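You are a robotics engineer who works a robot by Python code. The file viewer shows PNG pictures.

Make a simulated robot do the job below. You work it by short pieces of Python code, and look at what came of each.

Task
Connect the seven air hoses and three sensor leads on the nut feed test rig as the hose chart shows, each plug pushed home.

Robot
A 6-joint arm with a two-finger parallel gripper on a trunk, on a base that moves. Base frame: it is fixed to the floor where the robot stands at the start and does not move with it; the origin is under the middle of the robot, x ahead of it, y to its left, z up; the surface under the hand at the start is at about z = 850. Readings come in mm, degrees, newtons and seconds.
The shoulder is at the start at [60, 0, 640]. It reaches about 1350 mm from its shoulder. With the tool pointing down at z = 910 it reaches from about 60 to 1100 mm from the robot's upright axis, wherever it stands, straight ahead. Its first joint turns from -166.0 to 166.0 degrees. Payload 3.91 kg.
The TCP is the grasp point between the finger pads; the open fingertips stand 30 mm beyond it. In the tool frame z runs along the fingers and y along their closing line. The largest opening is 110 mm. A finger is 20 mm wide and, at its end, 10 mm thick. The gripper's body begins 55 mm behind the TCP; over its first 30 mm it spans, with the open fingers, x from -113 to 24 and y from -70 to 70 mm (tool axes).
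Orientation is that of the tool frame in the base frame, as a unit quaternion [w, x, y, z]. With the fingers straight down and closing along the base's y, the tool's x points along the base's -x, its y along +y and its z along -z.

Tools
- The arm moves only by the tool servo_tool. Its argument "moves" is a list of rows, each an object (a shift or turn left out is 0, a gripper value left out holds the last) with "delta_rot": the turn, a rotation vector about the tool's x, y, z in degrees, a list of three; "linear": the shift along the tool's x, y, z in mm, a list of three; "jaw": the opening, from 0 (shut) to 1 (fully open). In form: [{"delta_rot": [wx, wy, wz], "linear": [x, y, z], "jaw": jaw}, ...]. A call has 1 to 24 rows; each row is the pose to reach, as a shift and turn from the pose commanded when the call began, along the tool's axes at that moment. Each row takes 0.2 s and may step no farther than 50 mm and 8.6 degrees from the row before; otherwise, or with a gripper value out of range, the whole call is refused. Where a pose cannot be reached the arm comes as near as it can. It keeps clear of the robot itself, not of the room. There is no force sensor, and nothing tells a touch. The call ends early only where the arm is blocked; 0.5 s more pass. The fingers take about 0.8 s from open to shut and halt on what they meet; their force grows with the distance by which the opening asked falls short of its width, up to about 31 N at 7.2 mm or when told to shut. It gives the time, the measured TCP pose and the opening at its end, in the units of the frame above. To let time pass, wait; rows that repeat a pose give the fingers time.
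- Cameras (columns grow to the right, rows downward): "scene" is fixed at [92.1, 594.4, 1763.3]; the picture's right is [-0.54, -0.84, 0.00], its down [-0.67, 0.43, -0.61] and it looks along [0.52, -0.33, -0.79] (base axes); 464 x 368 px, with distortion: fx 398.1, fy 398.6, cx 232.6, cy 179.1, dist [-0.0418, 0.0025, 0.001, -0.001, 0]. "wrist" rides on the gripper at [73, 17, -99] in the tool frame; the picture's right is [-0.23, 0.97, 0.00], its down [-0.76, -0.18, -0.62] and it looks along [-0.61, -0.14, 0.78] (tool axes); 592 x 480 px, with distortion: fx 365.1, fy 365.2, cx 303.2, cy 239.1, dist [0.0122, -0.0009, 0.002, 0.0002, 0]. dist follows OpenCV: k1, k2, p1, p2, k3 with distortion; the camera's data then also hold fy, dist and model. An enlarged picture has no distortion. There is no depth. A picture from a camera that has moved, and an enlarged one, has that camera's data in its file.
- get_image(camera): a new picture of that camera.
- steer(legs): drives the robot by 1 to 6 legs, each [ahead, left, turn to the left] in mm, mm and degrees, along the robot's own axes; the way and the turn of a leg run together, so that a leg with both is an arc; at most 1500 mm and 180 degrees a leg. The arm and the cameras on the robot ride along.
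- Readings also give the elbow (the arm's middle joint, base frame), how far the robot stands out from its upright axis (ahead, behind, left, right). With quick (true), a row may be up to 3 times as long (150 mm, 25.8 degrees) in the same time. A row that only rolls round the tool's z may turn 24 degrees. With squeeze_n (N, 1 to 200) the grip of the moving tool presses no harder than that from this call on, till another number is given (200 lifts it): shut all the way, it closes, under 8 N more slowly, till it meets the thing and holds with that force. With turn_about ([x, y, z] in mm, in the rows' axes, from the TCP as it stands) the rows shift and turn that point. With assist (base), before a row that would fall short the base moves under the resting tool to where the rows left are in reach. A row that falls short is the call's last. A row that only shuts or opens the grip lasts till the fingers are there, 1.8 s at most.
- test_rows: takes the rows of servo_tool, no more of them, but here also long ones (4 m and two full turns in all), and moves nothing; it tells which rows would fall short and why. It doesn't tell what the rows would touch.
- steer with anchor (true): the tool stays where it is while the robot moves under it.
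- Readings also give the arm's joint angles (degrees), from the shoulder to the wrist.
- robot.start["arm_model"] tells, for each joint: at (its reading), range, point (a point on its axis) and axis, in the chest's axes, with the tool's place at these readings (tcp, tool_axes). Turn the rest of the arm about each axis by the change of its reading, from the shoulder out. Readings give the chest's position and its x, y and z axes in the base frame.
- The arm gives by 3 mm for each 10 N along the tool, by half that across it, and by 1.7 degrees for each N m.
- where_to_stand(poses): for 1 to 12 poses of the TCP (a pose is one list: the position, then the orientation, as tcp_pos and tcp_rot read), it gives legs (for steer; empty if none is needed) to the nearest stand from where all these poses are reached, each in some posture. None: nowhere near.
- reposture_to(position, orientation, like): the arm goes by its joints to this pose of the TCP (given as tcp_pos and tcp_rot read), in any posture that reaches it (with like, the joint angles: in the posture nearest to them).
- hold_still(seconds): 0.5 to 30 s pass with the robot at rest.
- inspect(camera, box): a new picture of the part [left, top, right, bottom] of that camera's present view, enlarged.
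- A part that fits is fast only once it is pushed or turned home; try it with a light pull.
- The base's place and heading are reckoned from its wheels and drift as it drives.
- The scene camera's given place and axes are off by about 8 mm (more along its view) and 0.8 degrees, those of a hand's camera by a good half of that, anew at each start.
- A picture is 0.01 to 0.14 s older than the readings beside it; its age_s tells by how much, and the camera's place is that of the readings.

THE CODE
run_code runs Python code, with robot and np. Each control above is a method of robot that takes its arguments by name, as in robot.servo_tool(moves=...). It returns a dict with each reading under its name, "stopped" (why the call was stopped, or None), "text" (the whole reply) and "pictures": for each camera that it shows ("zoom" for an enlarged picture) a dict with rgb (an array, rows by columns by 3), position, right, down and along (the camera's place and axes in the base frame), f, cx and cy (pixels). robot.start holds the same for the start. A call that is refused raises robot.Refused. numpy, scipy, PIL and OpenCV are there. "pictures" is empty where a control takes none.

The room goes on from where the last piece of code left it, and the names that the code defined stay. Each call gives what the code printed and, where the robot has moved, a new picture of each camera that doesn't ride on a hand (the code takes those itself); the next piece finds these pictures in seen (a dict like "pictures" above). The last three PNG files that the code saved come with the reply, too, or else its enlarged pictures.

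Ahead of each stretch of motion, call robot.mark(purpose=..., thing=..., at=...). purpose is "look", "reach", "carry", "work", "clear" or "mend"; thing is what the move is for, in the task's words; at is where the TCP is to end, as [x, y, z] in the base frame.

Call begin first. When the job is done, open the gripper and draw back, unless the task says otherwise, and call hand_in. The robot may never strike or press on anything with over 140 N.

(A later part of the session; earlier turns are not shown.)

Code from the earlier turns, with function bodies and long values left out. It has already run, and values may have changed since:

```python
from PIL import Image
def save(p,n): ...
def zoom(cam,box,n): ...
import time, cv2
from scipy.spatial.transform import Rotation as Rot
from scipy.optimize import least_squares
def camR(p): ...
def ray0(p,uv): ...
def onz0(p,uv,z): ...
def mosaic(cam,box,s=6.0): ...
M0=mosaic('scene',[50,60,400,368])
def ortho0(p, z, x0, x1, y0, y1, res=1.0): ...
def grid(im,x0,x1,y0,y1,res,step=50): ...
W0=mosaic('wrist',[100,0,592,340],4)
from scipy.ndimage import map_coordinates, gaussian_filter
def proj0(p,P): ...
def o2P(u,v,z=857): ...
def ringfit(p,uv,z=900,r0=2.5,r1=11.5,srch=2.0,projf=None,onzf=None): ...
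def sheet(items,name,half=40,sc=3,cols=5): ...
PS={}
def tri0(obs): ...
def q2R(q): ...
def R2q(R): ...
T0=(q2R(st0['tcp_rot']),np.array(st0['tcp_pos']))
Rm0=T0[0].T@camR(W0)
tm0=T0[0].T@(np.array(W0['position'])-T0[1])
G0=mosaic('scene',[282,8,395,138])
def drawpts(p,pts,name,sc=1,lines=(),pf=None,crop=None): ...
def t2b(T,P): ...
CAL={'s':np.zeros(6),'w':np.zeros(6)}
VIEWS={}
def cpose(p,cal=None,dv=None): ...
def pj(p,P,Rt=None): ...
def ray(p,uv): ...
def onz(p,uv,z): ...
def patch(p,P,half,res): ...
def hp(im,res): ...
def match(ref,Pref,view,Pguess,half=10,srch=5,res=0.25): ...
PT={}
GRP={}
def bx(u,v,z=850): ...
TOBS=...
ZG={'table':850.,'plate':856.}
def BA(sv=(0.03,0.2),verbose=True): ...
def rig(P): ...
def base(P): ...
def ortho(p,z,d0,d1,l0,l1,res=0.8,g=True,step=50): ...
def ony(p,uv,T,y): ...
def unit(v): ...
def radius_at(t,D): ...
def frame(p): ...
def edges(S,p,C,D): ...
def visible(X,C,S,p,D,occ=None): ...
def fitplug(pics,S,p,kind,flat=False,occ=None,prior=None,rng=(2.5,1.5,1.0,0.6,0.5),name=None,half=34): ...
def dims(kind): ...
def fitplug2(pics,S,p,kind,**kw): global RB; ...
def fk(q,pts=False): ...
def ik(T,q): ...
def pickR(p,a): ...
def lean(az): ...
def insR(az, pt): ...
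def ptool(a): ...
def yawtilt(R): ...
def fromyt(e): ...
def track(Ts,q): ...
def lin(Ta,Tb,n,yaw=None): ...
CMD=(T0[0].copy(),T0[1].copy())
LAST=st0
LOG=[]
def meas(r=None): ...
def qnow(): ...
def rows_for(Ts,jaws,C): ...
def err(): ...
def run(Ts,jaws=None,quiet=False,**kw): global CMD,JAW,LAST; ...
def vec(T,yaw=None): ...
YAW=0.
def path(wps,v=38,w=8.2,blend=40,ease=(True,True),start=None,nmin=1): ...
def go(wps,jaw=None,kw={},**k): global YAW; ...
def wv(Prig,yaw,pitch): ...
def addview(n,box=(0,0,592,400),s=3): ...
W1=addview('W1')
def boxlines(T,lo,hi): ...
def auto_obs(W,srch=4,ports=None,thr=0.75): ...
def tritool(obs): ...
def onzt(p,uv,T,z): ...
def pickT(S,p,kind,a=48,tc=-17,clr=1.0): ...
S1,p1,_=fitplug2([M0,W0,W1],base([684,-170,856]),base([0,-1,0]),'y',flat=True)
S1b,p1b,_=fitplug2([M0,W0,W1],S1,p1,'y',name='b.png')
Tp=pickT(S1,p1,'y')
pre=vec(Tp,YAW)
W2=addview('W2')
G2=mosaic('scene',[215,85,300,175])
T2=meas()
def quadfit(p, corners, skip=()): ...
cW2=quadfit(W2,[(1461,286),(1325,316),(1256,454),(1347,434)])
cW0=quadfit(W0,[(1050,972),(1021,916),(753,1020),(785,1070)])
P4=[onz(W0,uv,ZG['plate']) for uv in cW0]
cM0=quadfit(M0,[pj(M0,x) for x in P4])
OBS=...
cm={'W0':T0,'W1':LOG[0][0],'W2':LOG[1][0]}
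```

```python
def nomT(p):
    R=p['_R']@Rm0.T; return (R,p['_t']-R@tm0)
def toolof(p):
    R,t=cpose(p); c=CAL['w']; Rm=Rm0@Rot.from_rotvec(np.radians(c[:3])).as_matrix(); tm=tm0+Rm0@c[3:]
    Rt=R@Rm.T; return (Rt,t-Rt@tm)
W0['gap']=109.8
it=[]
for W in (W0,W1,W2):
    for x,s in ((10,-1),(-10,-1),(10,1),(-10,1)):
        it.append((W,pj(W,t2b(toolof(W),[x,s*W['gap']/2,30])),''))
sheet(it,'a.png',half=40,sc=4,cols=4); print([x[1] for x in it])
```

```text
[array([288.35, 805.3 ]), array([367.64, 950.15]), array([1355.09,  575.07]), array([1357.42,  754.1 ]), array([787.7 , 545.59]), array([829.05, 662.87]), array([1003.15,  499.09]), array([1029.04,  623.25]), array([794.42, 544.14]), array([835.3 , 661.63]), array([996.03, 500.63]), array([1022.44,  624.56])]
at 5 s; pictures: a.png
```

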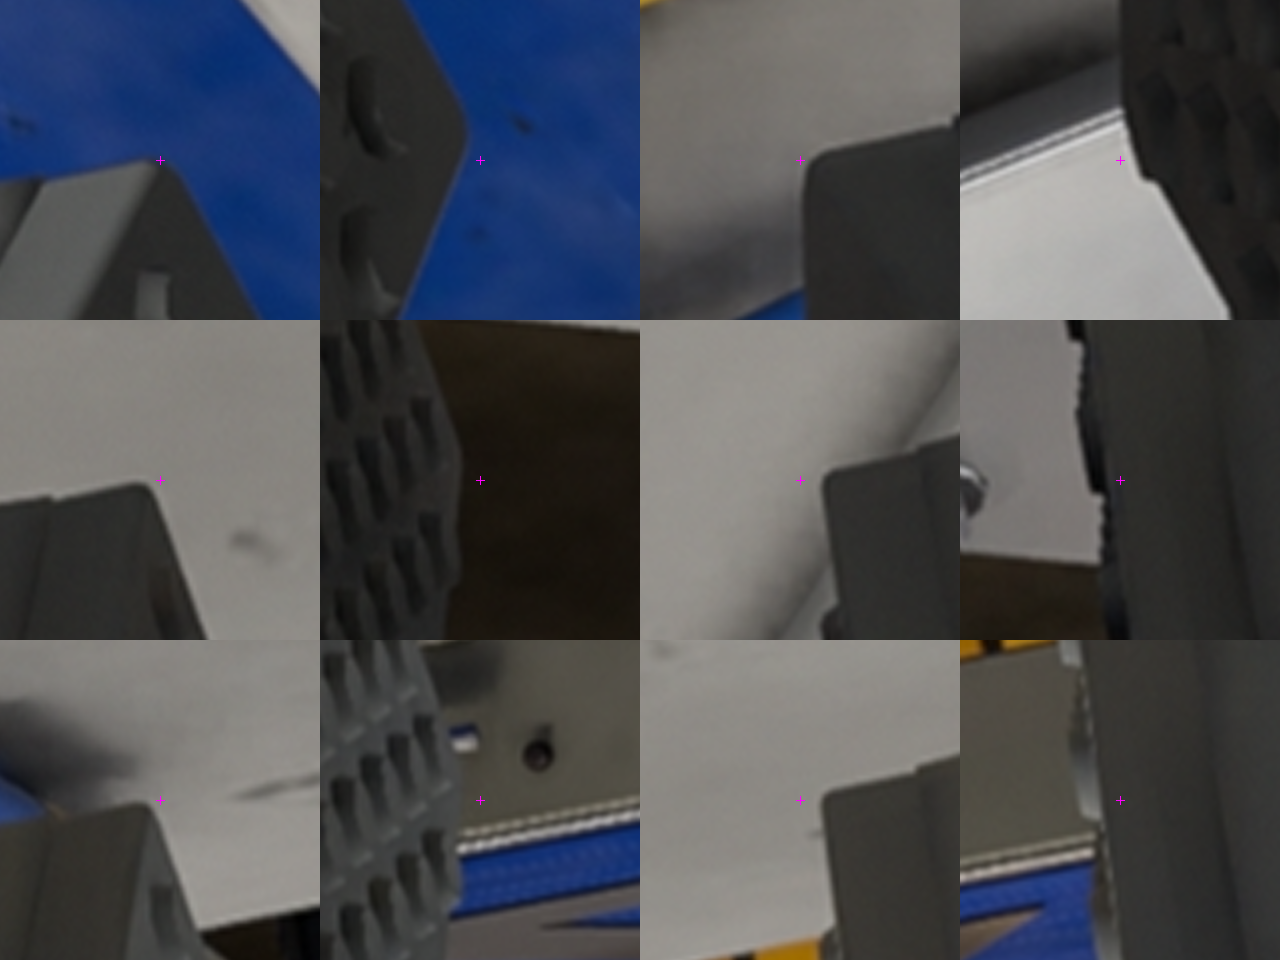

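```python
TOBS[:]=[([10,-55.5,30],T0,W0,(288,805.5),2),([-10,-55.5,30],T0,W0,(365,946),3),([10,55.5,30],T0,W0,(1356.5,573),2),([-10,55.5,30],T0,W0,(1356,750),8),
 ([10,-15.4,30],nomT(W1),W1,(785,546),1.5),([-10,-15.4,30],nomT(W1),W1,(824.5,659),3),([10,15.4,30],nomT(W1),W1,(1008,497.3),1.5),
 ([10,-14.45,30],nomT(W2),W2,(791.5,544.5),1.5),([10,14.45,30],nomT(W2),W2,(1001,499),1.5),
 ([-10,-55.5,30],T0,G0,(348,615.2),2),([10,-55.5,30],T0,G0,(379.3,640.2),2)]
sd=BA(sv=(0.1,0.55))
def upd_ports():
    za=np.mean([PT[k][2] for k in PS if 'SW' not in k and sum(o[0]==k for o in OBS)>=2]); zs=np.mean([PT[k][2] for k in PS if 'SW' in k and sum(o[0]==k for o in OBS)>=2])
    for k in PS:
        if sum(o[0]==k for o in OBS)<2: PT[k]=onz(M0,PS[k],zs if 'SW' in k else za)
upd_ports()
for k in PS: print(k,rig(PT[k]),end='; ')
S1,p1,_=fitplug2([M0,W0,W1,W2],base([683.5,-171,857]),base([0,-1,0]),'y',flat=True); print('\n',rig(S1),rig(p1))
S1b,p1b,_=fitplug2([M0,W0,W1,W2],S1,p1,'y',name='b.png'); print(rig(S1b),np.degrees(rig(p1b)))
for n,p in VIEWS.items():
    T=toolof(p); print(n,rig(T[1]-cm[n][1]),rig(np.degrees(Rot.from_matrix(T[0]@cm[n][0].T).as_rotvec())))
```

```text
scene [ 0.64 -0.3  -0.69  3.26 -1.97 11.98] sd [0.11 0.16 0.12 3.48 2.25 2.44]
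wrist [ 0.15 -0.28  0.23  0.55 -0.46 -6.36] sd [0.1  0.14 0.09 0.38 0.28 0.33]
{'table': np.float64(851.0068592410965), 'plate': np.float64(859.2650234670008)} [0.7  0.67]
W0 [-0.02 -0.01  0.01  0.19 -0.21 -0.17]
W1 [ 0.02  0.02 -0.02 -0.38  0.67  0.48]
W2 [ 0.01 -0.03  0.02  0.37 -0.22 -0.24]
rms 0.38160291059143253 [('cq3', 'wrist', np.float64(0.9)), ('cq0', 'wrist', np.float64(0.8)), ('cq2', 'scene', np.float64(0.7)), ('cq2', 'wrist', np.float64(0.7)), ('cq1', 'wrist', np.float64(0.7)), ('s4', 'wrist', np.float64(0.6))]
tool [ 0.1  -0.39  0.63  0.8   0.16  0.15  0.39  0.12 -0.01 -0.32  0.57  0.92 -0.57  0.07  0.09 -0.28 -0.61 -0.04 -0.35 -0.61 -0.23  0.28]
GOUT [922.2  390.24 899.  ]; GSW [922.07 319.62 904.92]; GIN [921.77 248.94 899.  ]; LOUT [822.74 390.36 899.  ]; LSW [822.57 319.8  904.92]; LIN [822.41 249.15 899.  ]; X1 [935.32 110.64 899.  ]; X2 [935.17  50.94 899.  ]; X3 [934.91  -8.78 899.  ]; 1A [850.97 135.66 899.  ]; 2A [850.69  85.97 899.  ]; 3A [850.49  36.21 899.  ]; 1B [803.28 135.8  899.  ]; 2B [802.93  86.   899.  ]; 3B [802.61  36.38 899.14]; P [827.45 -27.48 899.  ]; AIR [ 933.76 -179.89  898.72]; CIN [ 821.09 -146.83  899.03]; CSW [ 821.01 -217.43  904.92]; COUT [ 820.7  -287.94  899.12]; 
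 [ 683.6  -168.94  857.71] [-0.01 -1.    0.  ]
[ 683.58 -168.94  857.76] [ -0.57 -57.29   0.08]
W0 [ 0.14 -0.28 -0.15] [-0.03 -0.    0.01]
W1 [-0.86 -0.75  1.39] [ 0.08 -0.03 -0.07]
W2 [-1.88  0.34  1.16] [0.03 0.11 0.15]
at 5 s; pictures: b.png
```

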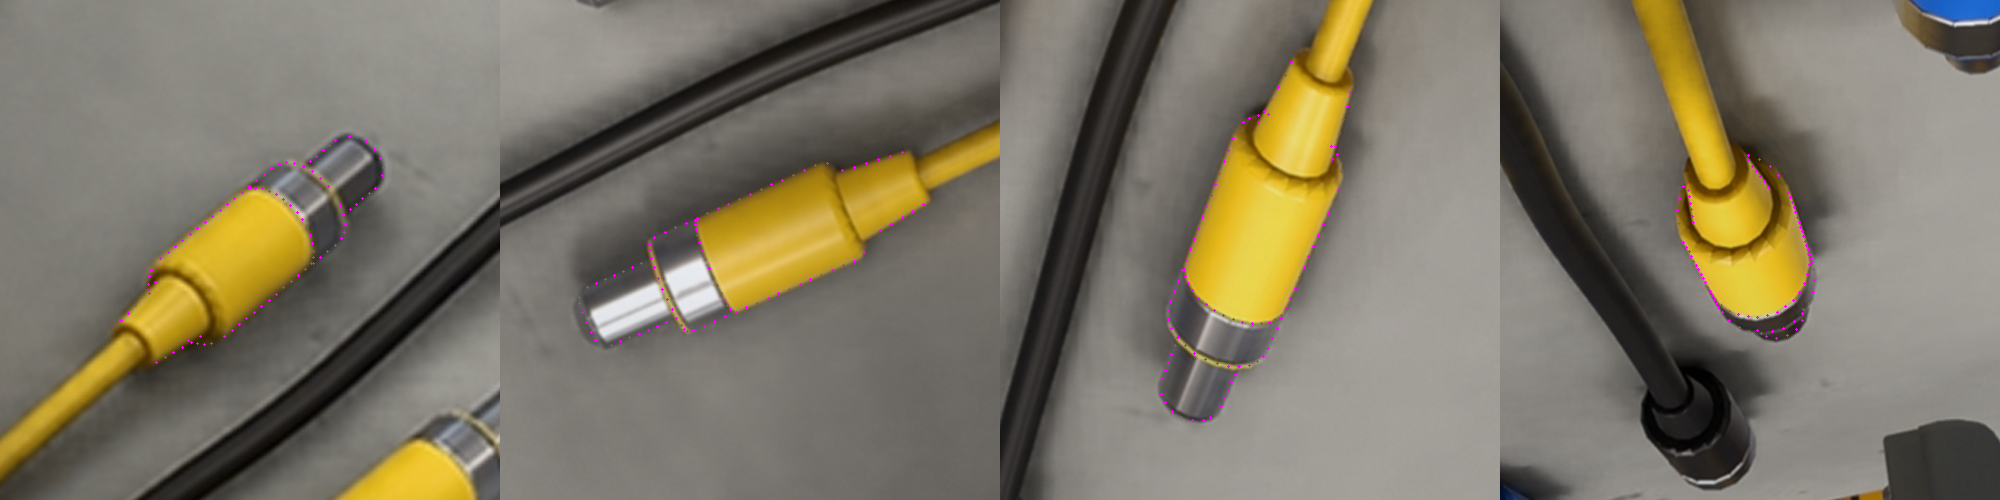

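```python
DIST=[('1A','3A',100),('1B','3B',100),('X1','X3',120),('GOUT','LOUT',100),('GIN','LIN',100)]
for k in PS:
    GRP[k]='sw' if 'SW' in k else 'air'
    if not any(o[0]==k and o[1] is M0 for o in OBS): OBS.append((k,M0,PS[k],0.3))
ZG['air']=899.; ZG['sw']=905.
def BA(sv=(0.1,0.55),verbose=True):
    names=[k for k in PT if sum(o[0]==k for o in OBS)>=(1 if k in GRP else 2)]; vs=list(VIEWS); gs=list(ZG)
    x0=np.concatenate([CAL['s'],CAL['w'],[ZG[g] for g in gs]]+[VIEWS[v].get('dv',np.zeros(6)) for v in vs]+[PT[k] for k in names])
    o1=12+len(gs); o2=o1+6*len(vs); idx={k:i for i,k in enumerate(names)}; vid={id(VIEWS[v]):i for i,v in enumerate(vs)}
    obs=[o for o in OBS if o[0] in idx]; pics={}
    for j,o in enumerate(obs): pics.setdefault(id(o[1]),(o[1],[]))[1].append(j)
    UV=np.array([o[2] for o in obs]); SG=np.array([o[3] for o in obs]); PI=np.array([idx[o[0]] for o in obs])
    def f(x):
        cal={'s':x[:6],'w':x[6:12]}; dv=x[o1:o2].reshape(-1,6); P=x[o2:].reshape(-1,3); r=np.zeros((len(obs),2))
        for key,(p,js) in pics.items():
            r[js]=(pj(p,P[PI[js]],cpose(p,cal,dv[vid[key]] if key in vid else None))-UV[js])/SG[js,None]
        rt=[(pj(p,t2b(T,Q),cpose(p,cal,np.zeros(6)))-uv)/s for Q,T,p,uv,s in TOBS]
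        pr=[x[:3]/0.8,x[3:6]/8,x[6:9]/0.5,x[9:12]/4,[(x[12]-850)/3],(dv[:,:3]/sv[0]).ravel(),(dv[:,3:]/sv[1]).ravel(),[(P[idx[k],2]-x[12+gs.index(GRP[k])])/0.05 for k in names if k in GRP],
            [(np.linalg.norm(P[idx[a]]-P[idx[b]])-d)/0.25 for a,b,d in DIST]]
        return np.concatenate([r.ravel(),np.ravel(rt)]+[np.ravel(a) for a in pr])
    s=least_squares(f,x0,loss='soft_l1',f_scale=2.0,max_nfev=40); x=s.x
    CAL['s']=x[:6]; CAL['w']=x[6:12]
    for i,g in enumerate(gs): ZG[g]=x[12+i]
    for i,v in enumerate(vs): VIEWS[v]['dv']=x[o1+6*i:o1+6*i+6]
    for k in names: PT[k]=x[o2+3*idx[k]:o2+3*idx[k]+3]
    r=f(x)
    if verbose:
        print('scene',CAL['s'],'wrist',CAL['w'],{g:round(float(z),2) for g,z in ZG.items()})
        for v in vs: print(v,VIEWS[v]['dv'])
        e=np.linalg.norm(r[:2*len(obs)].reshape(-1,2),axis=1); print('rms',np.sqrt((e**2).mean()),[(obs[j][0],obs[j][1]['cam'],round(float(e[j]),1)) for j in np.argsort(-e)[:6]],'dist',r[-len(DIST):]*0.25)
BA()
S1,p1,_=fitplug2([M0,W0,W1,W2],S1,p1,'y',flat=True)
OFF=toolof(W2)[1]-CMD[1]; print('off',rig(OFF),rig(S1))
AG=51
Tp=pickT(S1,p1,'y',a=AG); tgt=vec(Tp,YAW); tgt[:3]-=OFF
mid=tgt.copy(); mid[:3]+=-8*p1+[0,0,20]
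go([mid,tgt],v=22,blend=15)
W3=addview('W3',box=(150,60,450,330),s=4); W3['dv']=np.zeros(6); del VIEWS['W3']
drawpts(W3,[],'a.png')
T3=toolof(W3); S3,p3,_=fitplug2([W3],S1,p1,'y',occ=(T3,27.7),prior=lambda S,p:np.concatenate([[(S-S1)@p1/0.3],(p-p1)*57/0.3]),name='b.png')
print('plug in tool',(S3-T3[1])@T3[0],'wanted',(S1-Tp[1])@Tp[0],'diff',rig(T3[0]@((S3-T3[1])@T3[0]-(S1-Tp[1])@Tp[0])))
```

```text
scene [ 0.69 -0.3  -0.66  2.57 -0.59  8.56] wrist [ 0.11 -0.28  0.25  0.55 -0.54 -6.51] {'table': 850.27, 'plate': 858.57, 'air': 898.43, 'sw': 904.42}
W0 [-0.06 -0.02 -0.01  0.05 -0.28 -0.  ]
W1 [ 0.03  0.   -0.01 -0.34  0.69  0.41]
W2 [ 0.06 -0.02  0.05  0.69  0.06 -0.5 ]
rms 0.35541811168354925 [('cq3', 'wrist', 1.0), ('cq0', 'wrist', 0.8), ('cq1', 'wrist', 0.8), ('cq2', 'scene', 0.7), ('cq1', 'scene', 0.7), ('s4', 'wrist', 0.7)] dist [-0.08 -0.06 -0.05 -0.06 -0.11]
off [-1.43  0.54  0.78] [ 684.07 -169.44  856.97]
t 6.2 tcp [ 684.32 -133.56  880.3 ] err [-1.51  2.39  3.16] [-0.01  0.05 -0.18] gap 27.5 q [-17.5   7.2 110.2 -53.1  76.3 114.4]
mount [ 73.64  17.25 -98.62] [ 0.08 -0.26 -0.36]
plug in tool [-2.15  0.29 40.76] wanted [-5.13  0.   39.62] diff [ 0.28  0.98 -3.04]
at 6 s; pictures: scene, a.png, b.png
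```

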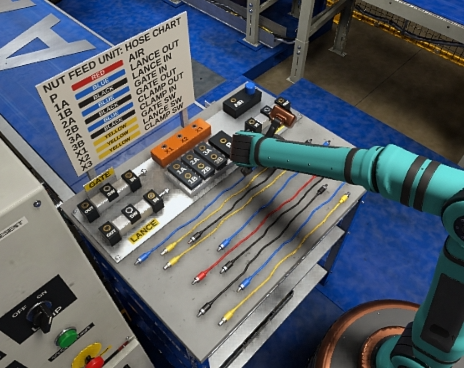

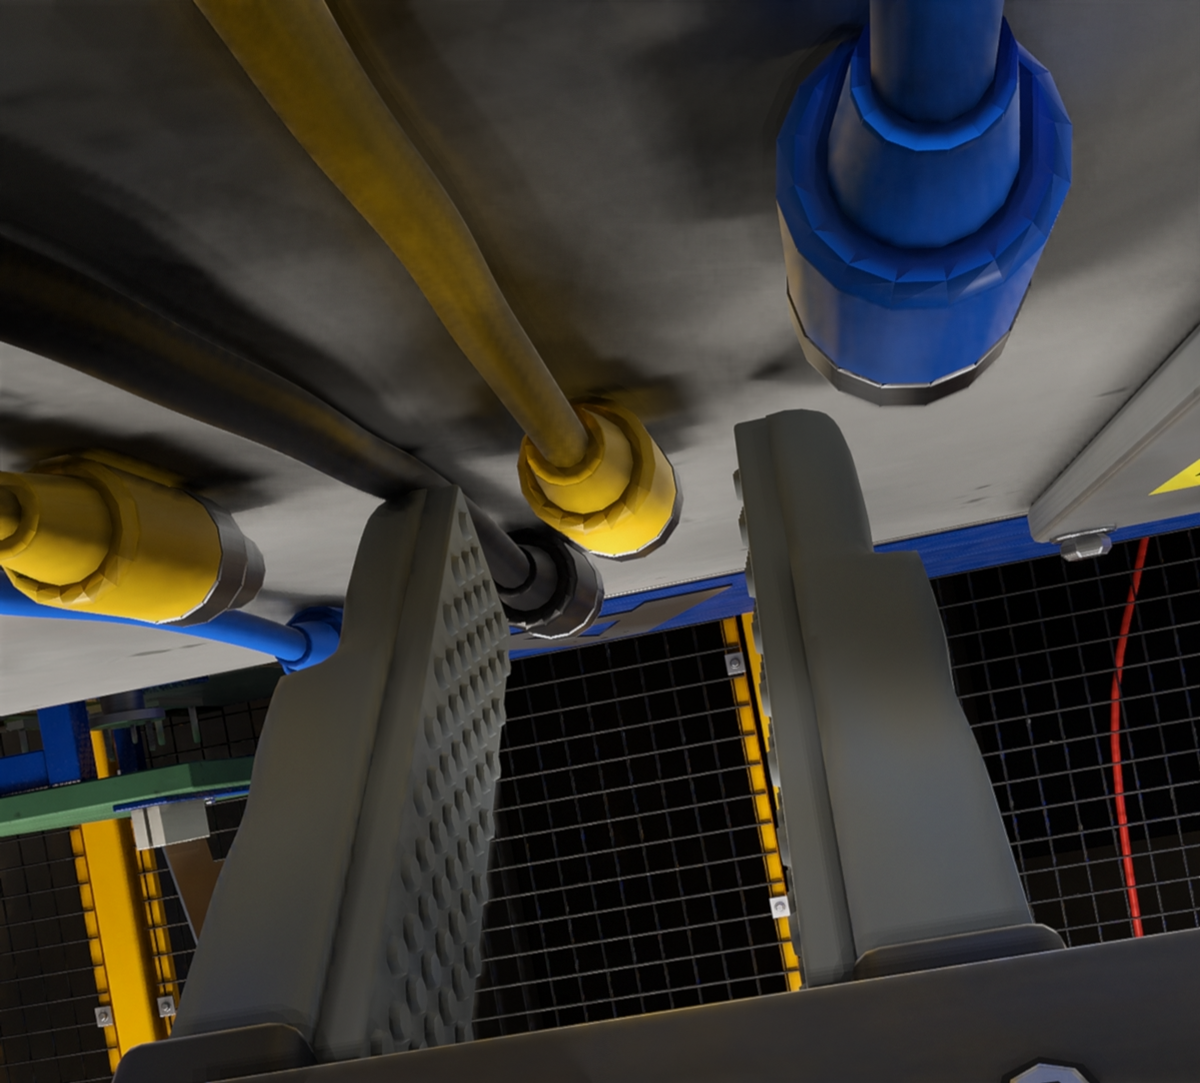

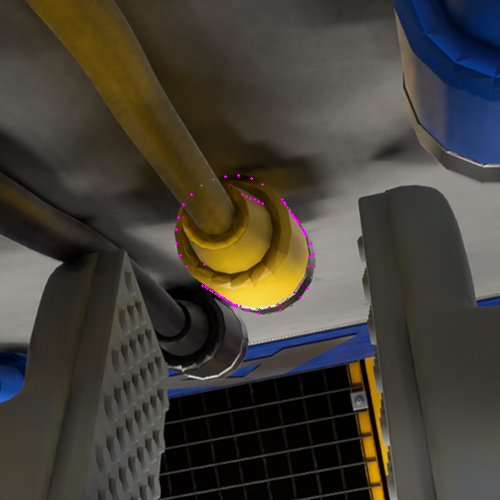

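```python
robot.mark(purpose='mend',thing='right plug of the yellow sensor lead: fingertip off the black hose',at=[float(x) for x in Tp[1]])
def sh(T,v): return (T[0],T[1]+np.asarray(v,float))
C=CMD; dd=base([1,0,0])
run([sh(C,[0,0,5.5]),sh(C,dd*1.2+[0,0,5.5]),sh(C,dd*1.5+[0,0,4]),sh(C,dd*1.5+[0,0,0])],[0.25,0.165,0.165,0.165])
robot.mark(purpose='reach',thing='right plug of a yellow sensor lead (for X1)',at=[float(x) for x in Tp[1]])
def wzoom(box=(230,110,370,250),s=5):
    p=mosaic('wrist',list(box),s); p['gap']=LAST['finger_gap']; return p
W3=wzoom(); T3=toolof(W3)
S3,p3,_=fitplug2([W3],S1,p1,'y',occ=(T3,18),prior=lambda S,p:np.concatenate([[(S-S1)@p1/0.3],(p-p1)*57/0.3]),name='b.png')
print('plug in tool',(S3-T3[1])@T3[0],'wanted',(S1-Tp[1])@Tp[0],'diff',rig(T3[0]@((S3-T3[1])@T3[0]-(S1-Tp[1])@Tp[0]))); save(W3,'a.png')
```

```text
t 7.4 tcp [ 686.31 -135.09  879.6 ] err [-1.01  0.87  2.46] [-0.01  0.05 -0.18] gap 18.5 q [-17.4   7.3 110.1 -53.1  76.3 114.4]
plug in tool [-2.05 -1.03 40.91] wanted [-5.13  0.   39.62] diff [-1.04  0.93 -3.2 ]
at 8 s; pictures: scene, b.png, a.png
```

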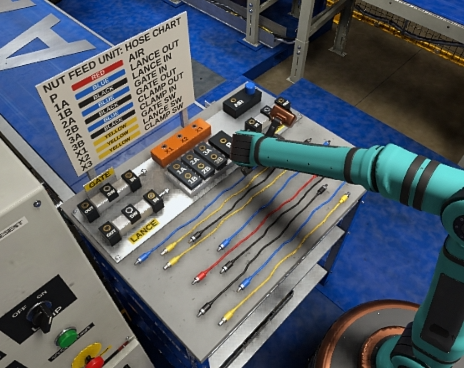

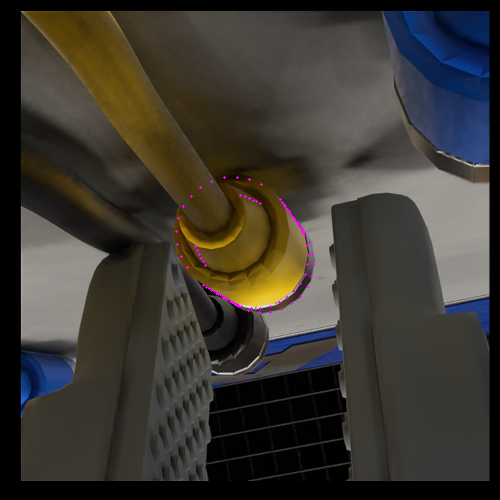

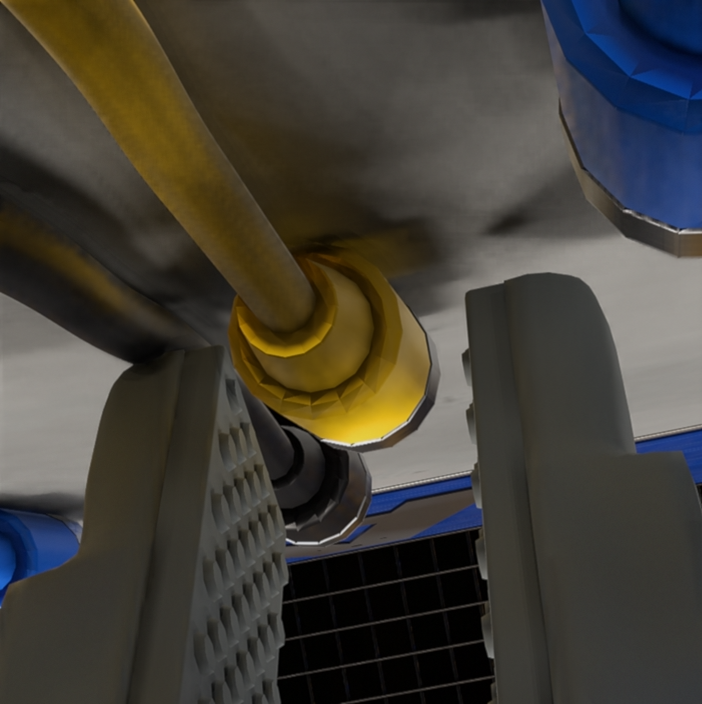

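```python
zt=ZG['table']
print('tool',rig(T3[1]),'corner',rig(t2b(T3,[10,-9.25,30])),rig(t2b(T3,[10,-19.25,30])),'cam',rig(cpose(W3)[1]))
Wd=wzoom((130,40,400,260),4)
ls=[]
a=ortho(M0,zt+2.5,650,730,-200,30,0.2,step=10)
G3=mosaic('scene',[215,120,292,182])
pts=[base([d,l,zt+5]) for d in (662,664,666) for l in (-152,)]
drawpts(Wd,pts,'b.png',pf=pj)
Image.fromarray(a).save('a.png'); drawpts(G3,[cpose(W3)[1]],'c.png',sc=2,pf=pj)
```

```text
tool [ 685.47 -136.02  882.16] corner [ 675.94 -153.09  855.64] [ 665.94 -152.99  855.68] cam [705.91  -6.91 884.86]
at 8 s; pictures: b.png, a.png, c.png
```

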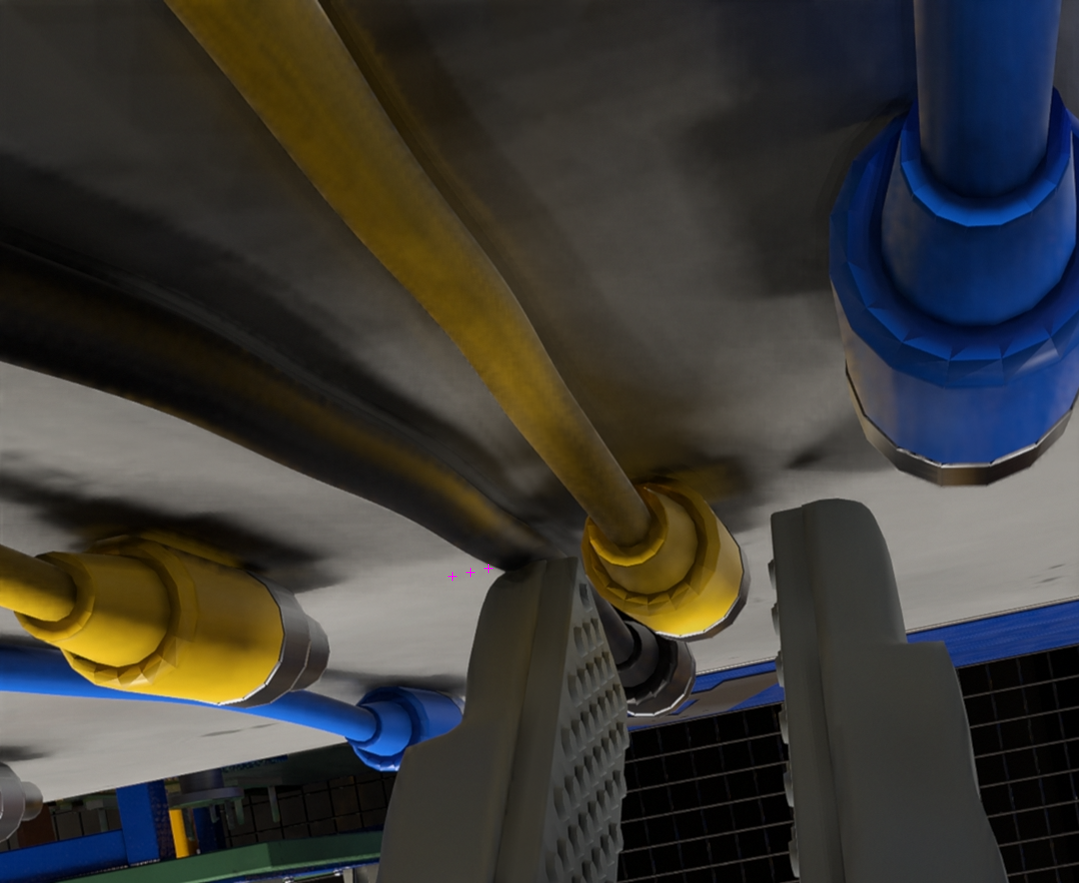

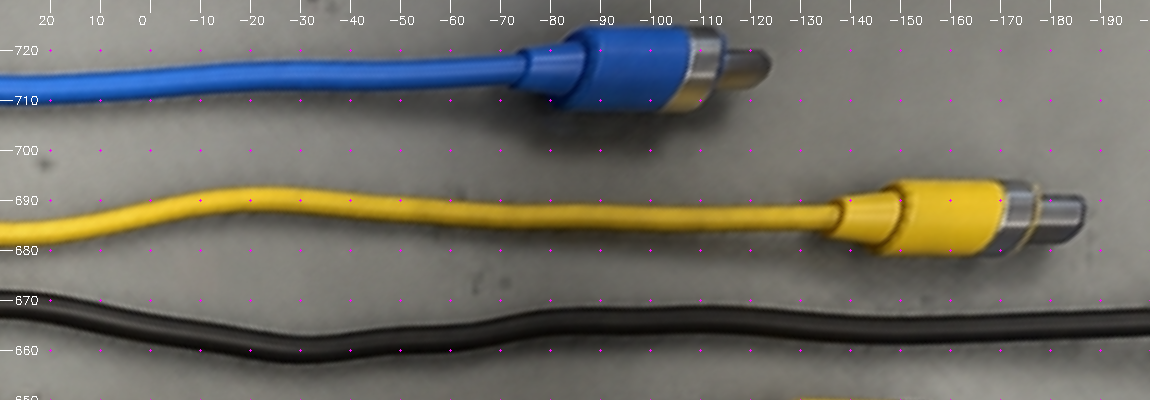

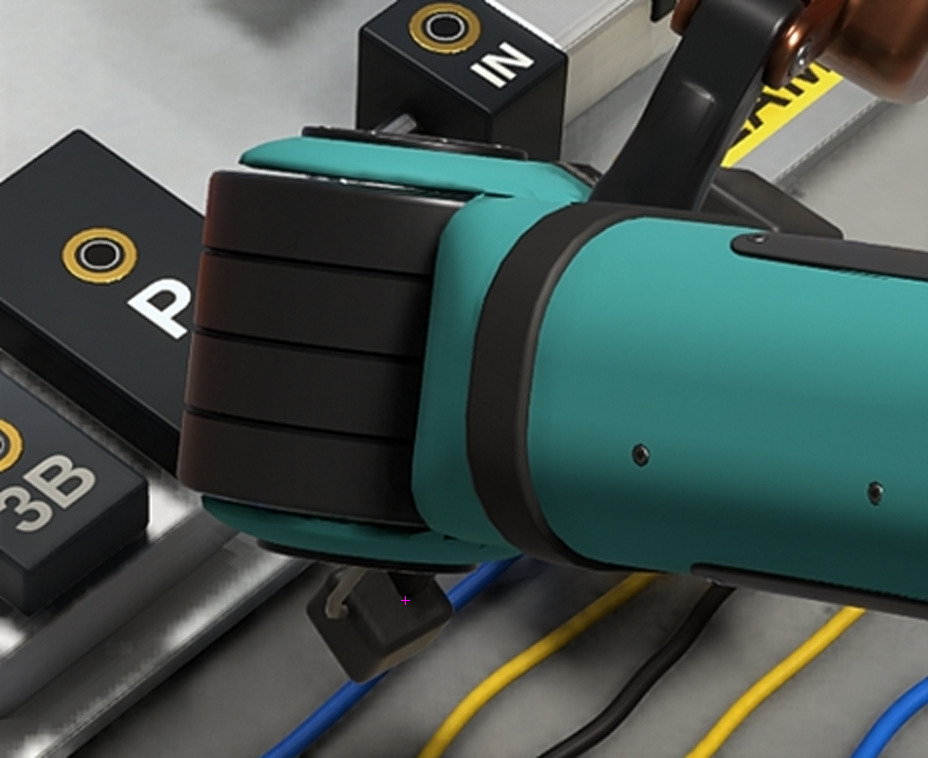

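```python
robot.mark(purpose='mend',thing='black hose under the fingertip, beside the yellow plug',at=[float(x) for x in Tp[1]])
C=CMD
run([sh(C,[0,0,1]),sh(C,[0,0,1]),sh(C,[0,0,9]),sh(C,[0,0,9]),sh(C,[0,0,9]),sh(C,[0,0,9]),sh(C,[0,0,9]),sh(C,-dd*0.5+[0,0,3]),sh(C,-dd*0.5+[0,0,0])],[0.36,0.36,0.36,0.36,0.36,0.17,0.17,0.17,0.17])
W3=wzoom(); T3=toolof(W3)
S3,p3,_=fitplug2([W3],S1,p1,'y',occ=(T3,18),prior=lambda S,p:np.concatenate([[(S-S1)@p1/0.3],(p-p1)*57/0.3]),name='b.png')
print('plug in tool',(S3-T3[1])@T3[0],'wanted',(S1-Tp[1])@Tp[0],'diff',rig(T3[0]@((S3-T3[1])@T3[0]-(S1-Tp[1])@Tp[0])))
```

```text
t 10.5 tcp [ 686.24 -136.2   877.5 ] err [-0.58 -0.25  0.36] [-0.15  0.07 -0.19] gap 18.5 q [-17.3   7.3 110.3 -53.1  76.  114.6]
plug in tool [-2.95 -1.11 36.9 ] wanted [-5.13  0.   39.62] diff [-1.07  3.5   0.02]
at 11 s; pictures: scene, b.png
```

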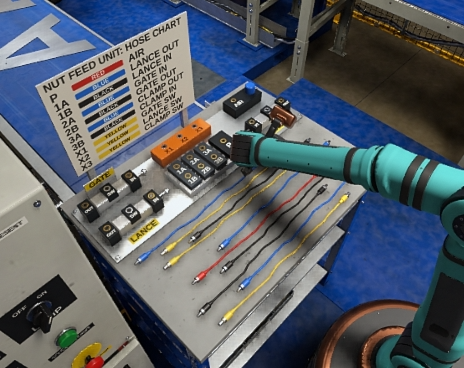

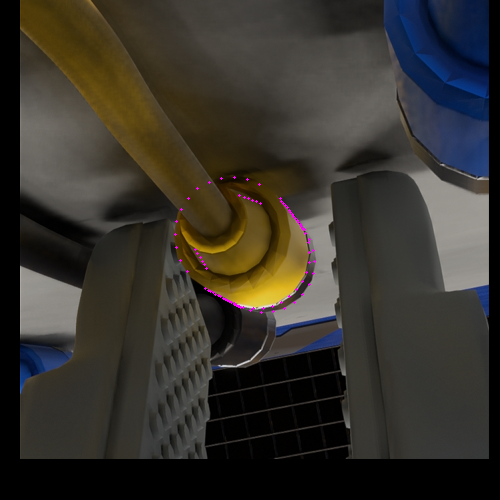

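```python
print(rig(T3[1]),rig(Tp[1]),rig(S3),rig(S1),rig(CMD[1]),rig(meas()[1]))
def fkrig(): return rig(fk(qnow())[1])
print([ (rig(fk(q)[1]-c[1])) for c,m,q in LOG])
print([ (rig(m[1]-c[1])) for c,m,q in LOG])
Wd=wzoom((130,40,592,260),3); drawpts(Wd,[PT['cq%d'%i] for i in range(4)],'a.png',pf=pj)
```

```text
[ 685.33 -135.56  879.  ] [ 684.39 -135.42  877.92] [ 683.88 -166.09  858.07] [ 684.07 -169.44  856.97] [ 686.82 -135.95  877.14] [ 686.24 -136.2   877.5 ]
[array([-2.82, -0.09,  1.91]), array([-4.43,  0.36,  3.14]), array([-3.09,  1.43,  5.78]), array([-3.79,  0.4 ,  5.57]), array([-3.7 , -0.49,  3.5 ])]
[array([-0.23, -0.37,  0.8 ]), array([-0.89,  2.18, -0.71]), array([-1.51,  2.39,  3.16]), array([-1.01,  0.87,  2.46]), array([-0.58, -0.25,  0.36])]
at 11 s; pictures: a.png
```

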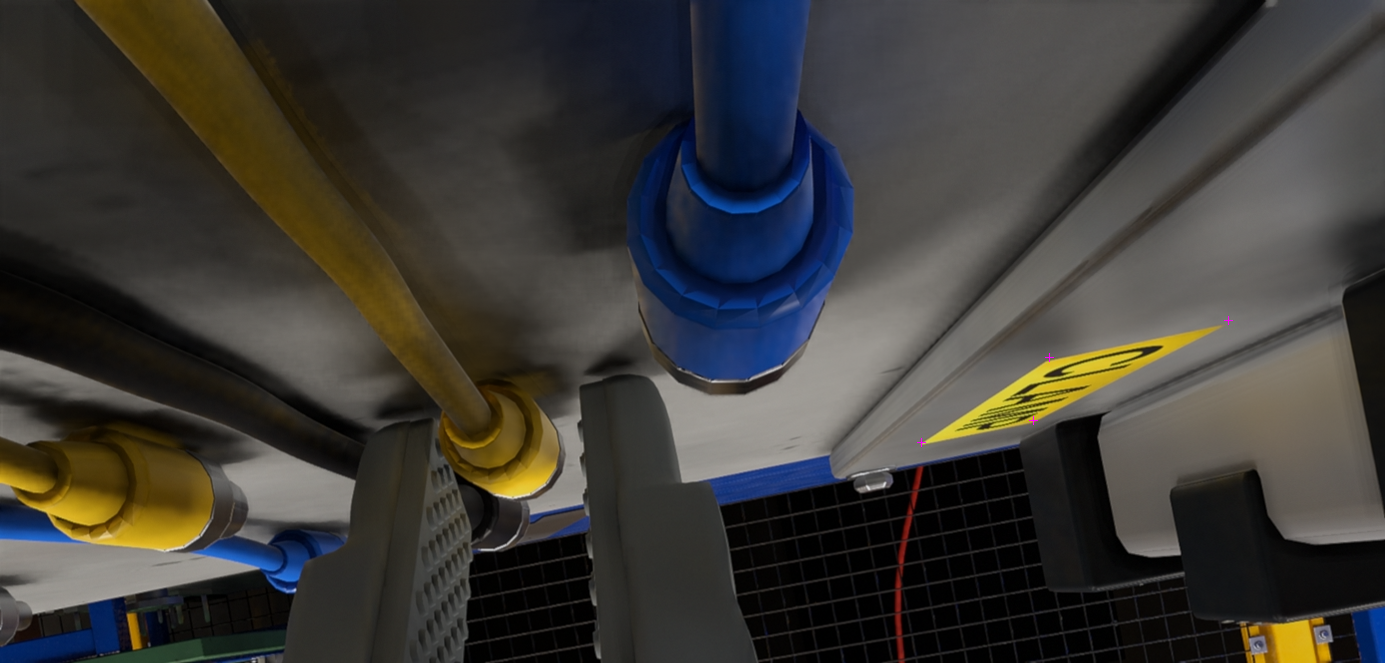

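```python
def fitplug(pics,S,p,kind,flat=False,occ=None,prior=None,rng=(2.5,1.5,1.0,0.6,0.5),name=None,half=34):
    D=dims(kind); S=np.array(S,float); p=unit(p)
    if flat: S[2]=ZG['table']+D['rb']; p[2]=0; p=unit(p)
    ims=[]
    for pic in pics:
        k=pic['f']/np.linalg.norm(cpose(pic)[1]-S); c=pj(pic,S).astype(int); h=int(k*70); o=np.maximum(c-h,0)
        ims.append((cv2.GaussianBlur(pic['rgb'][o[1]:c[1]+h,o[0]:c[0]+h].astype(np.float32),(0,0),max(0.7,0.1*k)),o,k))
    mask=np.array([1,1,0,1,0]) if flat else np.ones(5)
    for rg in rng:
        data=[]
        for pic,(im,o,k) in zip(pics,ims):
            C=cpose(pic)[1]; E=edges(S,p,C,D); t=np.array([e[0] for e in E]); rv=np.array([e[1] for e in E]); tg=np.array([e[2] for e in E]); w=np.array([e[3] for e in E])
            X=S+t[:,None]*p+rv; ok=visible(X,C,S,p,D,occ); t,rv,tg,w,X=t[ok],rv[ok],tg[ok],w[ok],X[ok]
            if len(X)==0: data.append(None); continue
            q=pj(pic,X); tq=pj(pic,X+tg*0.1)-q; tq/=np.linalg.norm(tq,axis=1,keepdims=True); n=np.stack([-tq[:,1],tq[:,0]],1)
            R_=max(rg*k,1.5); ss=np.linspace(-R_,R_,41); pr=0
            for j in (-0.3,0,0.3):
                Q=q[:,None]+ss[None,:,None]*n[:,None]+j*k*tq[:,None]-o
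                pr=pr+cv2.remap(im,Q[...,0].astype(np.float32),Q[...,1].astype(np.float32),cv2.INTER_LINEAR)/3
            g=np.linalg.norm(np.gradient(np.sqrt(pr+10),ss,axis=1),axis=2); g=cv2.GaussianBlur(g.astype(np.float32),(5,1),1.0)
            gi=(g*np.exp(-0.5*(ss/R_)**2)).argmax(1); gm=g[np.arange(len(g)),gi]*max(1,0.2*k)
            w=w*np.clip(gm/0.8,0,1)*((gi>0)&(gi<40)); data.append((t,rv,q+ss[gi][:,None]*n,n,w,k))
        a,b=(np.cross([0,0,1],p),np.array([0,0,1.])) if flat else frame(p)
        def f(x):
            x=x*mask; S_=S+x[:3]; p_=unit(p+a*x[3]/30+b*x[4]/30); r=[x*1e-2]
            for pic,dd_ in zip(pics,data):
                if dd_ is None: continue
                t,rv,q,n,w,k=dd_; rv=rv-(rv@p_)[:,None]*p_
                e=((pj(pic,S_+t[:,None]*p_+rv)-q)*n).sum(1)/k/(0.2 if pic['cam']=='wrist' else 0.35)
                r.append(w*np.sign(e)*1.5*np.sqrt(np.log1p((e/1.5)**2)))
            if prior is not None: r.append(prior(S_,p_))
            return np.concatenate(r)
        x=least_squares(f,np.zeros(5),diff_step=None).x*mask
        S=S+x[:3]; p=unit(p+a*x[3]/30+b*x[4]/30)
    tile=overlay(pics,S,p,kind,occ,half)
    if name: Image.fromarray(tile).save(name)
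    return S,p,tile
def overlay(pics,S,p,kind,occ=None,half=34,extra=()):
    D=dims(kind); tiles=[]
    for pic in pics:
        C=cpose(pic)[1]; k=pic['f']/np.linalg.norm(C-S)
        c=pj(pic,S-12*p); sc=300/(half*k); A=np.array([[sc,0,300-sc*c[0]],[0,sc,300-sc*c[1]]]); t_=cv2.warpAffine(pic['rgb'],A,(600,600),flags=cv2.INTER_CUBIC)
        E=edges(S,p,C,D); X=np.array([S+e[0]*p+e[1] for e in E]); X=X[visible(X,C,S,p,D,occ)]
        for u,v in (pj(pic,X)-c)*sc+300: cv2.circle(t_,(int(round(u)),int(round(v))),1,(255,0,255),-1)
        for Xe in extra:
            for u,v in (pj(pic,Xe)-c)*sc+300: cv2.circle(t_,(int(round(u)),int(round(v))),1,(0,255,0),-1)
        tiles.append(t_)
    return np.hstack(tiles)
fitplug2=fitplug
C=CMD
run([sh(C,-dd*1.0),sh(C,-dd*1.0)],[0.0,0.0])
W4=wzoom()
HS,HP=(S1-Tp[1])@Tp[0],ptool(AG)
def insT(port,az,h,S=None,p=None):
    S=HS if S is None else S; p=HP if p is None else p
    R=insR(az,p); return (R,PT[port]+[0,0,h]-R@S)
Tq=insT('X1',-40,50); print(rig(Tq[1]),yawtilt(Tq[0]))
robot.mark(purpose='carry',thing='yellow sensor lead plug to X1',at=[float(x) for x in insT('X1',-40,0)[1]])
c=vec(CMD,YAW); w1=c+[0,0,60,0,0,8]
go([w1,wv([790,-40,1005],-95,0)],blend=50)
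W5=addview('W5'); save(W5,'a.png')
```

```text
t 11.0 tcp [ 685.46 -135.19  875.7 ] err [-0.36  0.77 -1.44] [-0.15  0.07 -0.19] gap 12.5 q [-17.4   7.3 110.4 -53.1  76.  114.6]
[920.87  97.63 982.45] [-126.16    0.     39.  ]
t 13.4 tcp [ 789.86  -39.99 1004.2 ] err [-0.14  0.01 -0.8 ] [ 0.05  0.16 -0.27] gap 12.4 q [-11.9  13.   81.1  -0.1  85.7 107.1]
mount [  72.84   16.6  -100.26] [-0.23 -0.14 -0.28]
at 13 s; pictures: scene, a.png
```

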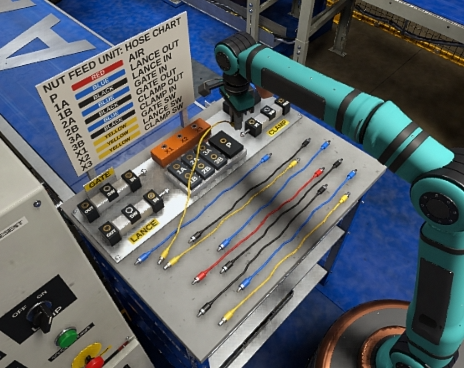

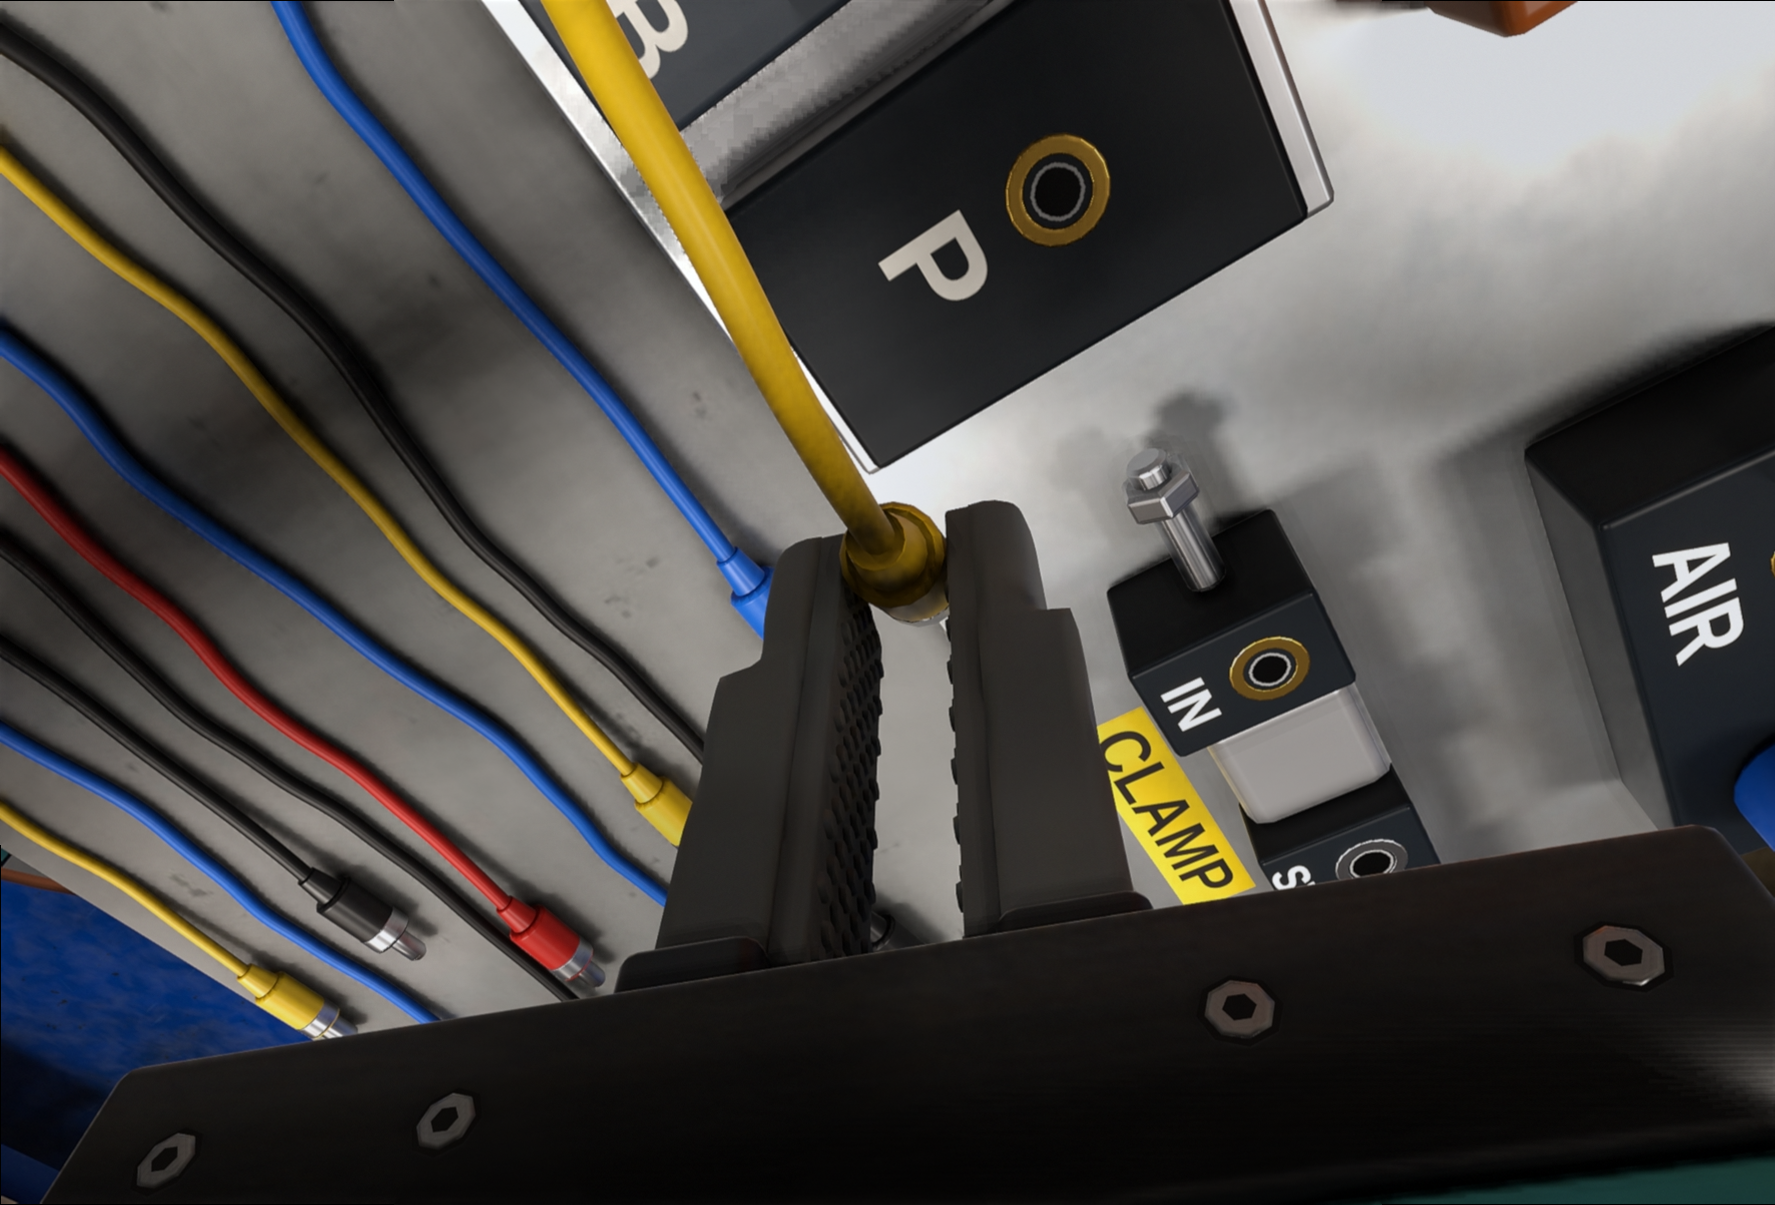

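```python
it=auto_obs(W5,srch=4,ports=('CIN','P'),thr=0.93); BA()
G5=mosaic('scene',[150,30,290,280]); T5=toolof(W5); print('off',rig(T5[1]-CMD[1]))
save(G5,'a.png')
W5z=wzoom(); W5z['dv']=W5['dv']
S,p,_=fitplug([G5,W5z],t2b(T5,HS),T5[0]@HP,'y',occ=(T5,13.4),name='b.png')
print((S-T5[1])@T5[0],HS,p@T5[0],HP)
```

```text
s1 0.0
s2 0.0
s3 0.0
s4 0.0
s5 0.0
cl1 0.84
cl2 0.98
CIN 0.83 7.0
P 0.94 4.4
cq0 0.38
cq1 0.0
cq2 0.49
cq3 0.48
scene [ 0.7  -0.31 -0.63  2.85 -0.62  9.07] wrist [ 0.08 -0.3   0.27  0.58 -0.65 -6.51] {'table': 850.26, 'plate': 858.52, 'air': 898.42, 'sw': 904.42}
W0 [-0.06 -0.   -0.03  0.08 -0.33 -0.14]
W1 [ 0.04  0.01 -0.02 -0.3   0.54  0.33]
W2 [ 0.08 -0.01  0.05  0.69 -0.06 -0.49]
W5 [-0.04 -0.    0.01  0.04  0.33  0.23]
rms 0.3672038267702472 [('cq3', 'wrist', 1.0), ('cq1', 'wrist', 0.8), ('cl2', 'wrist', 0.8), ('cq0', 'wrist', 0.8), ('cq2', 'wrist', 0.7), ('cq2', 'scene', 0.7)] dist [-0.1  -0.09 -0.07 -0.05 -0.1 ]
off [-0.82 -1.53  1.94]
[-4.96 -0.1  38.74] [-5.13  0.   39.62] [-0.65  0.    0.76] [-0.63  0.    0.78]
at 13 s; pictures: a.png, b.png
```

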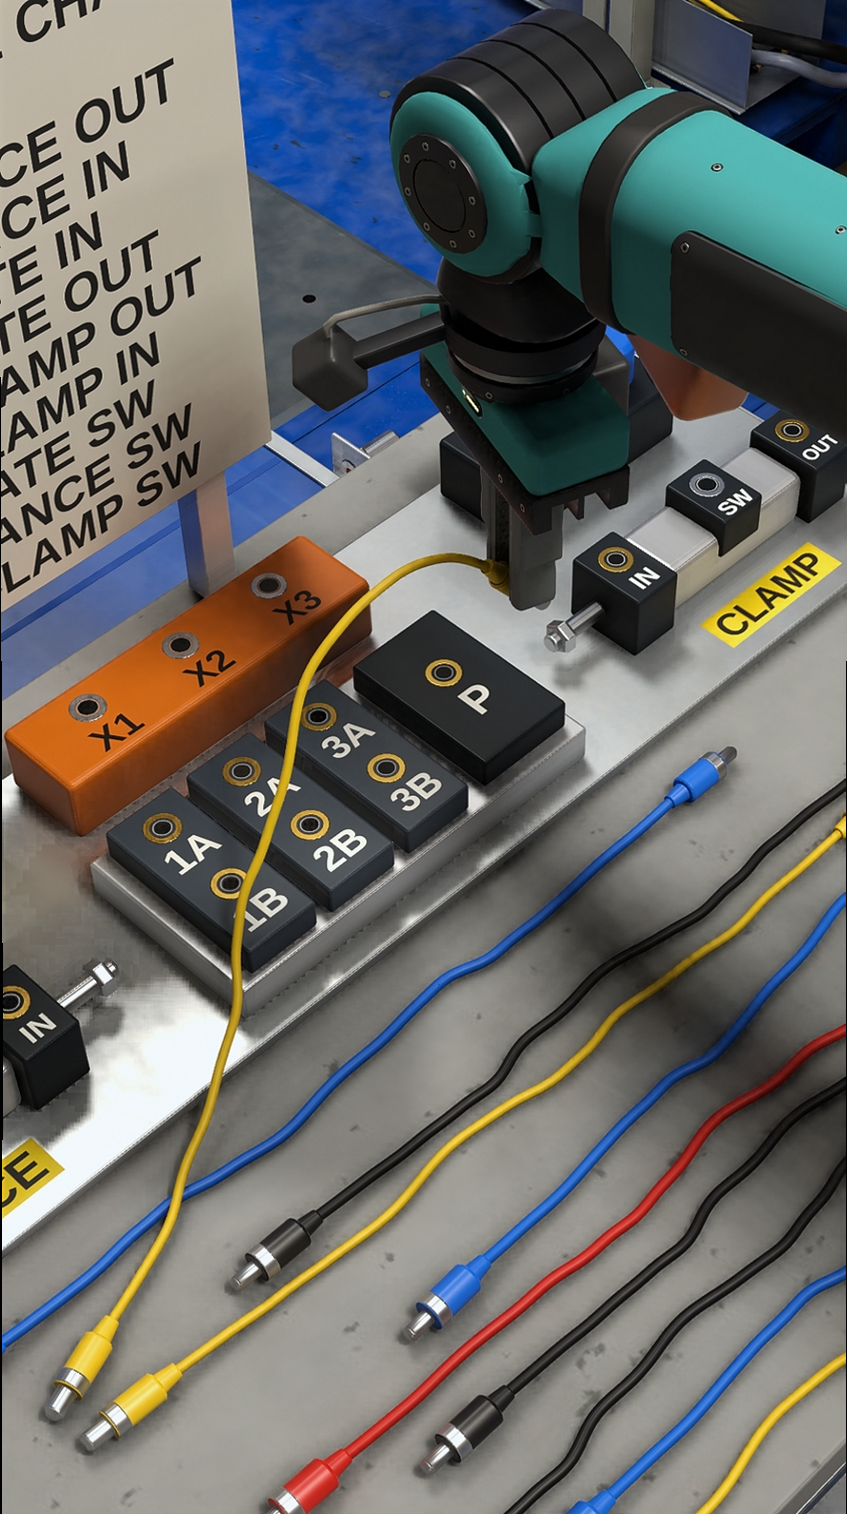

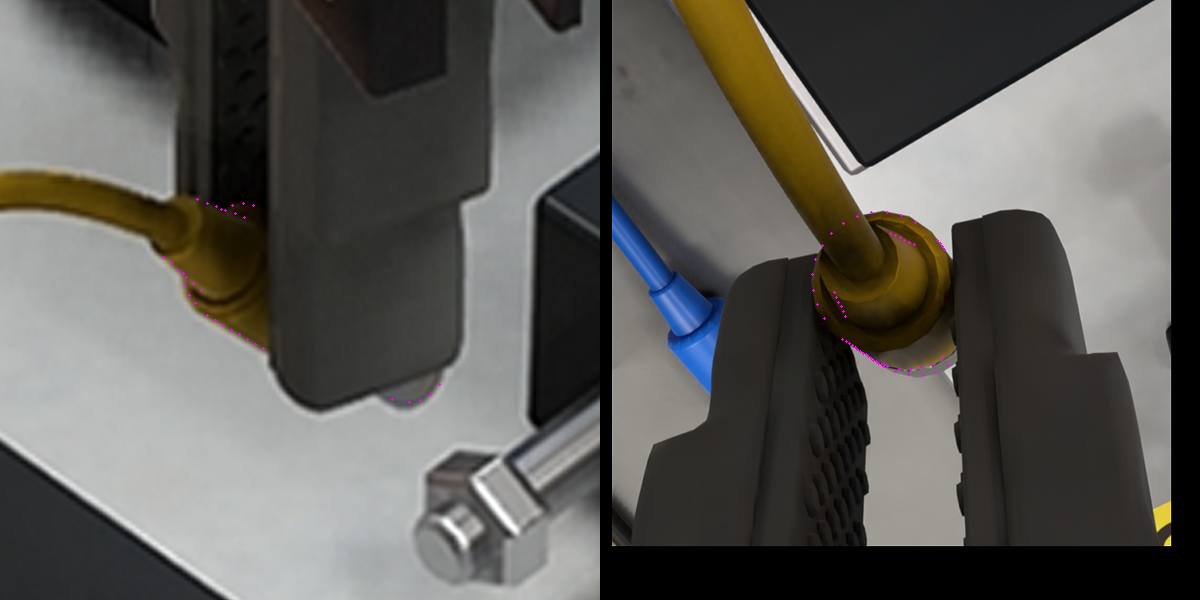

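```python
HS,HP=(S-T5[1])@T5[0],p@T5[0]; HS[1]=0; HP[1]=0; HP=unit(HP)
Tq=insT('X1',-40,42); tq=vec(Tq,YAW); OFF=np.array([*base([-1.2,-0.5,0])[:2],1.3]); tq[:3]-=OFF
w1=tq+np.concatenate([base([-25,-25,30]),[5,0,-6]])
go([w1,tq],blend=40)
W6=addview('W6'); save(W6,'a.png')
G6=mosaic('scene',[150,50,290,280]); save(G6,'b.png')
```

```text
t 15.6 tcp [922.37  98.22 972.4 ] err [0.55 0.8  0.57] [-0.22 -0.09 -0.25] gap 12.4 q [-15.9  16.3  85.1  31.6  49.  127.4]
mount [ 72.63  16.07 -99.35] [ 0.23 -0.09 -0.19]
at 16 s; pictures: scene, a.png, b.png
```

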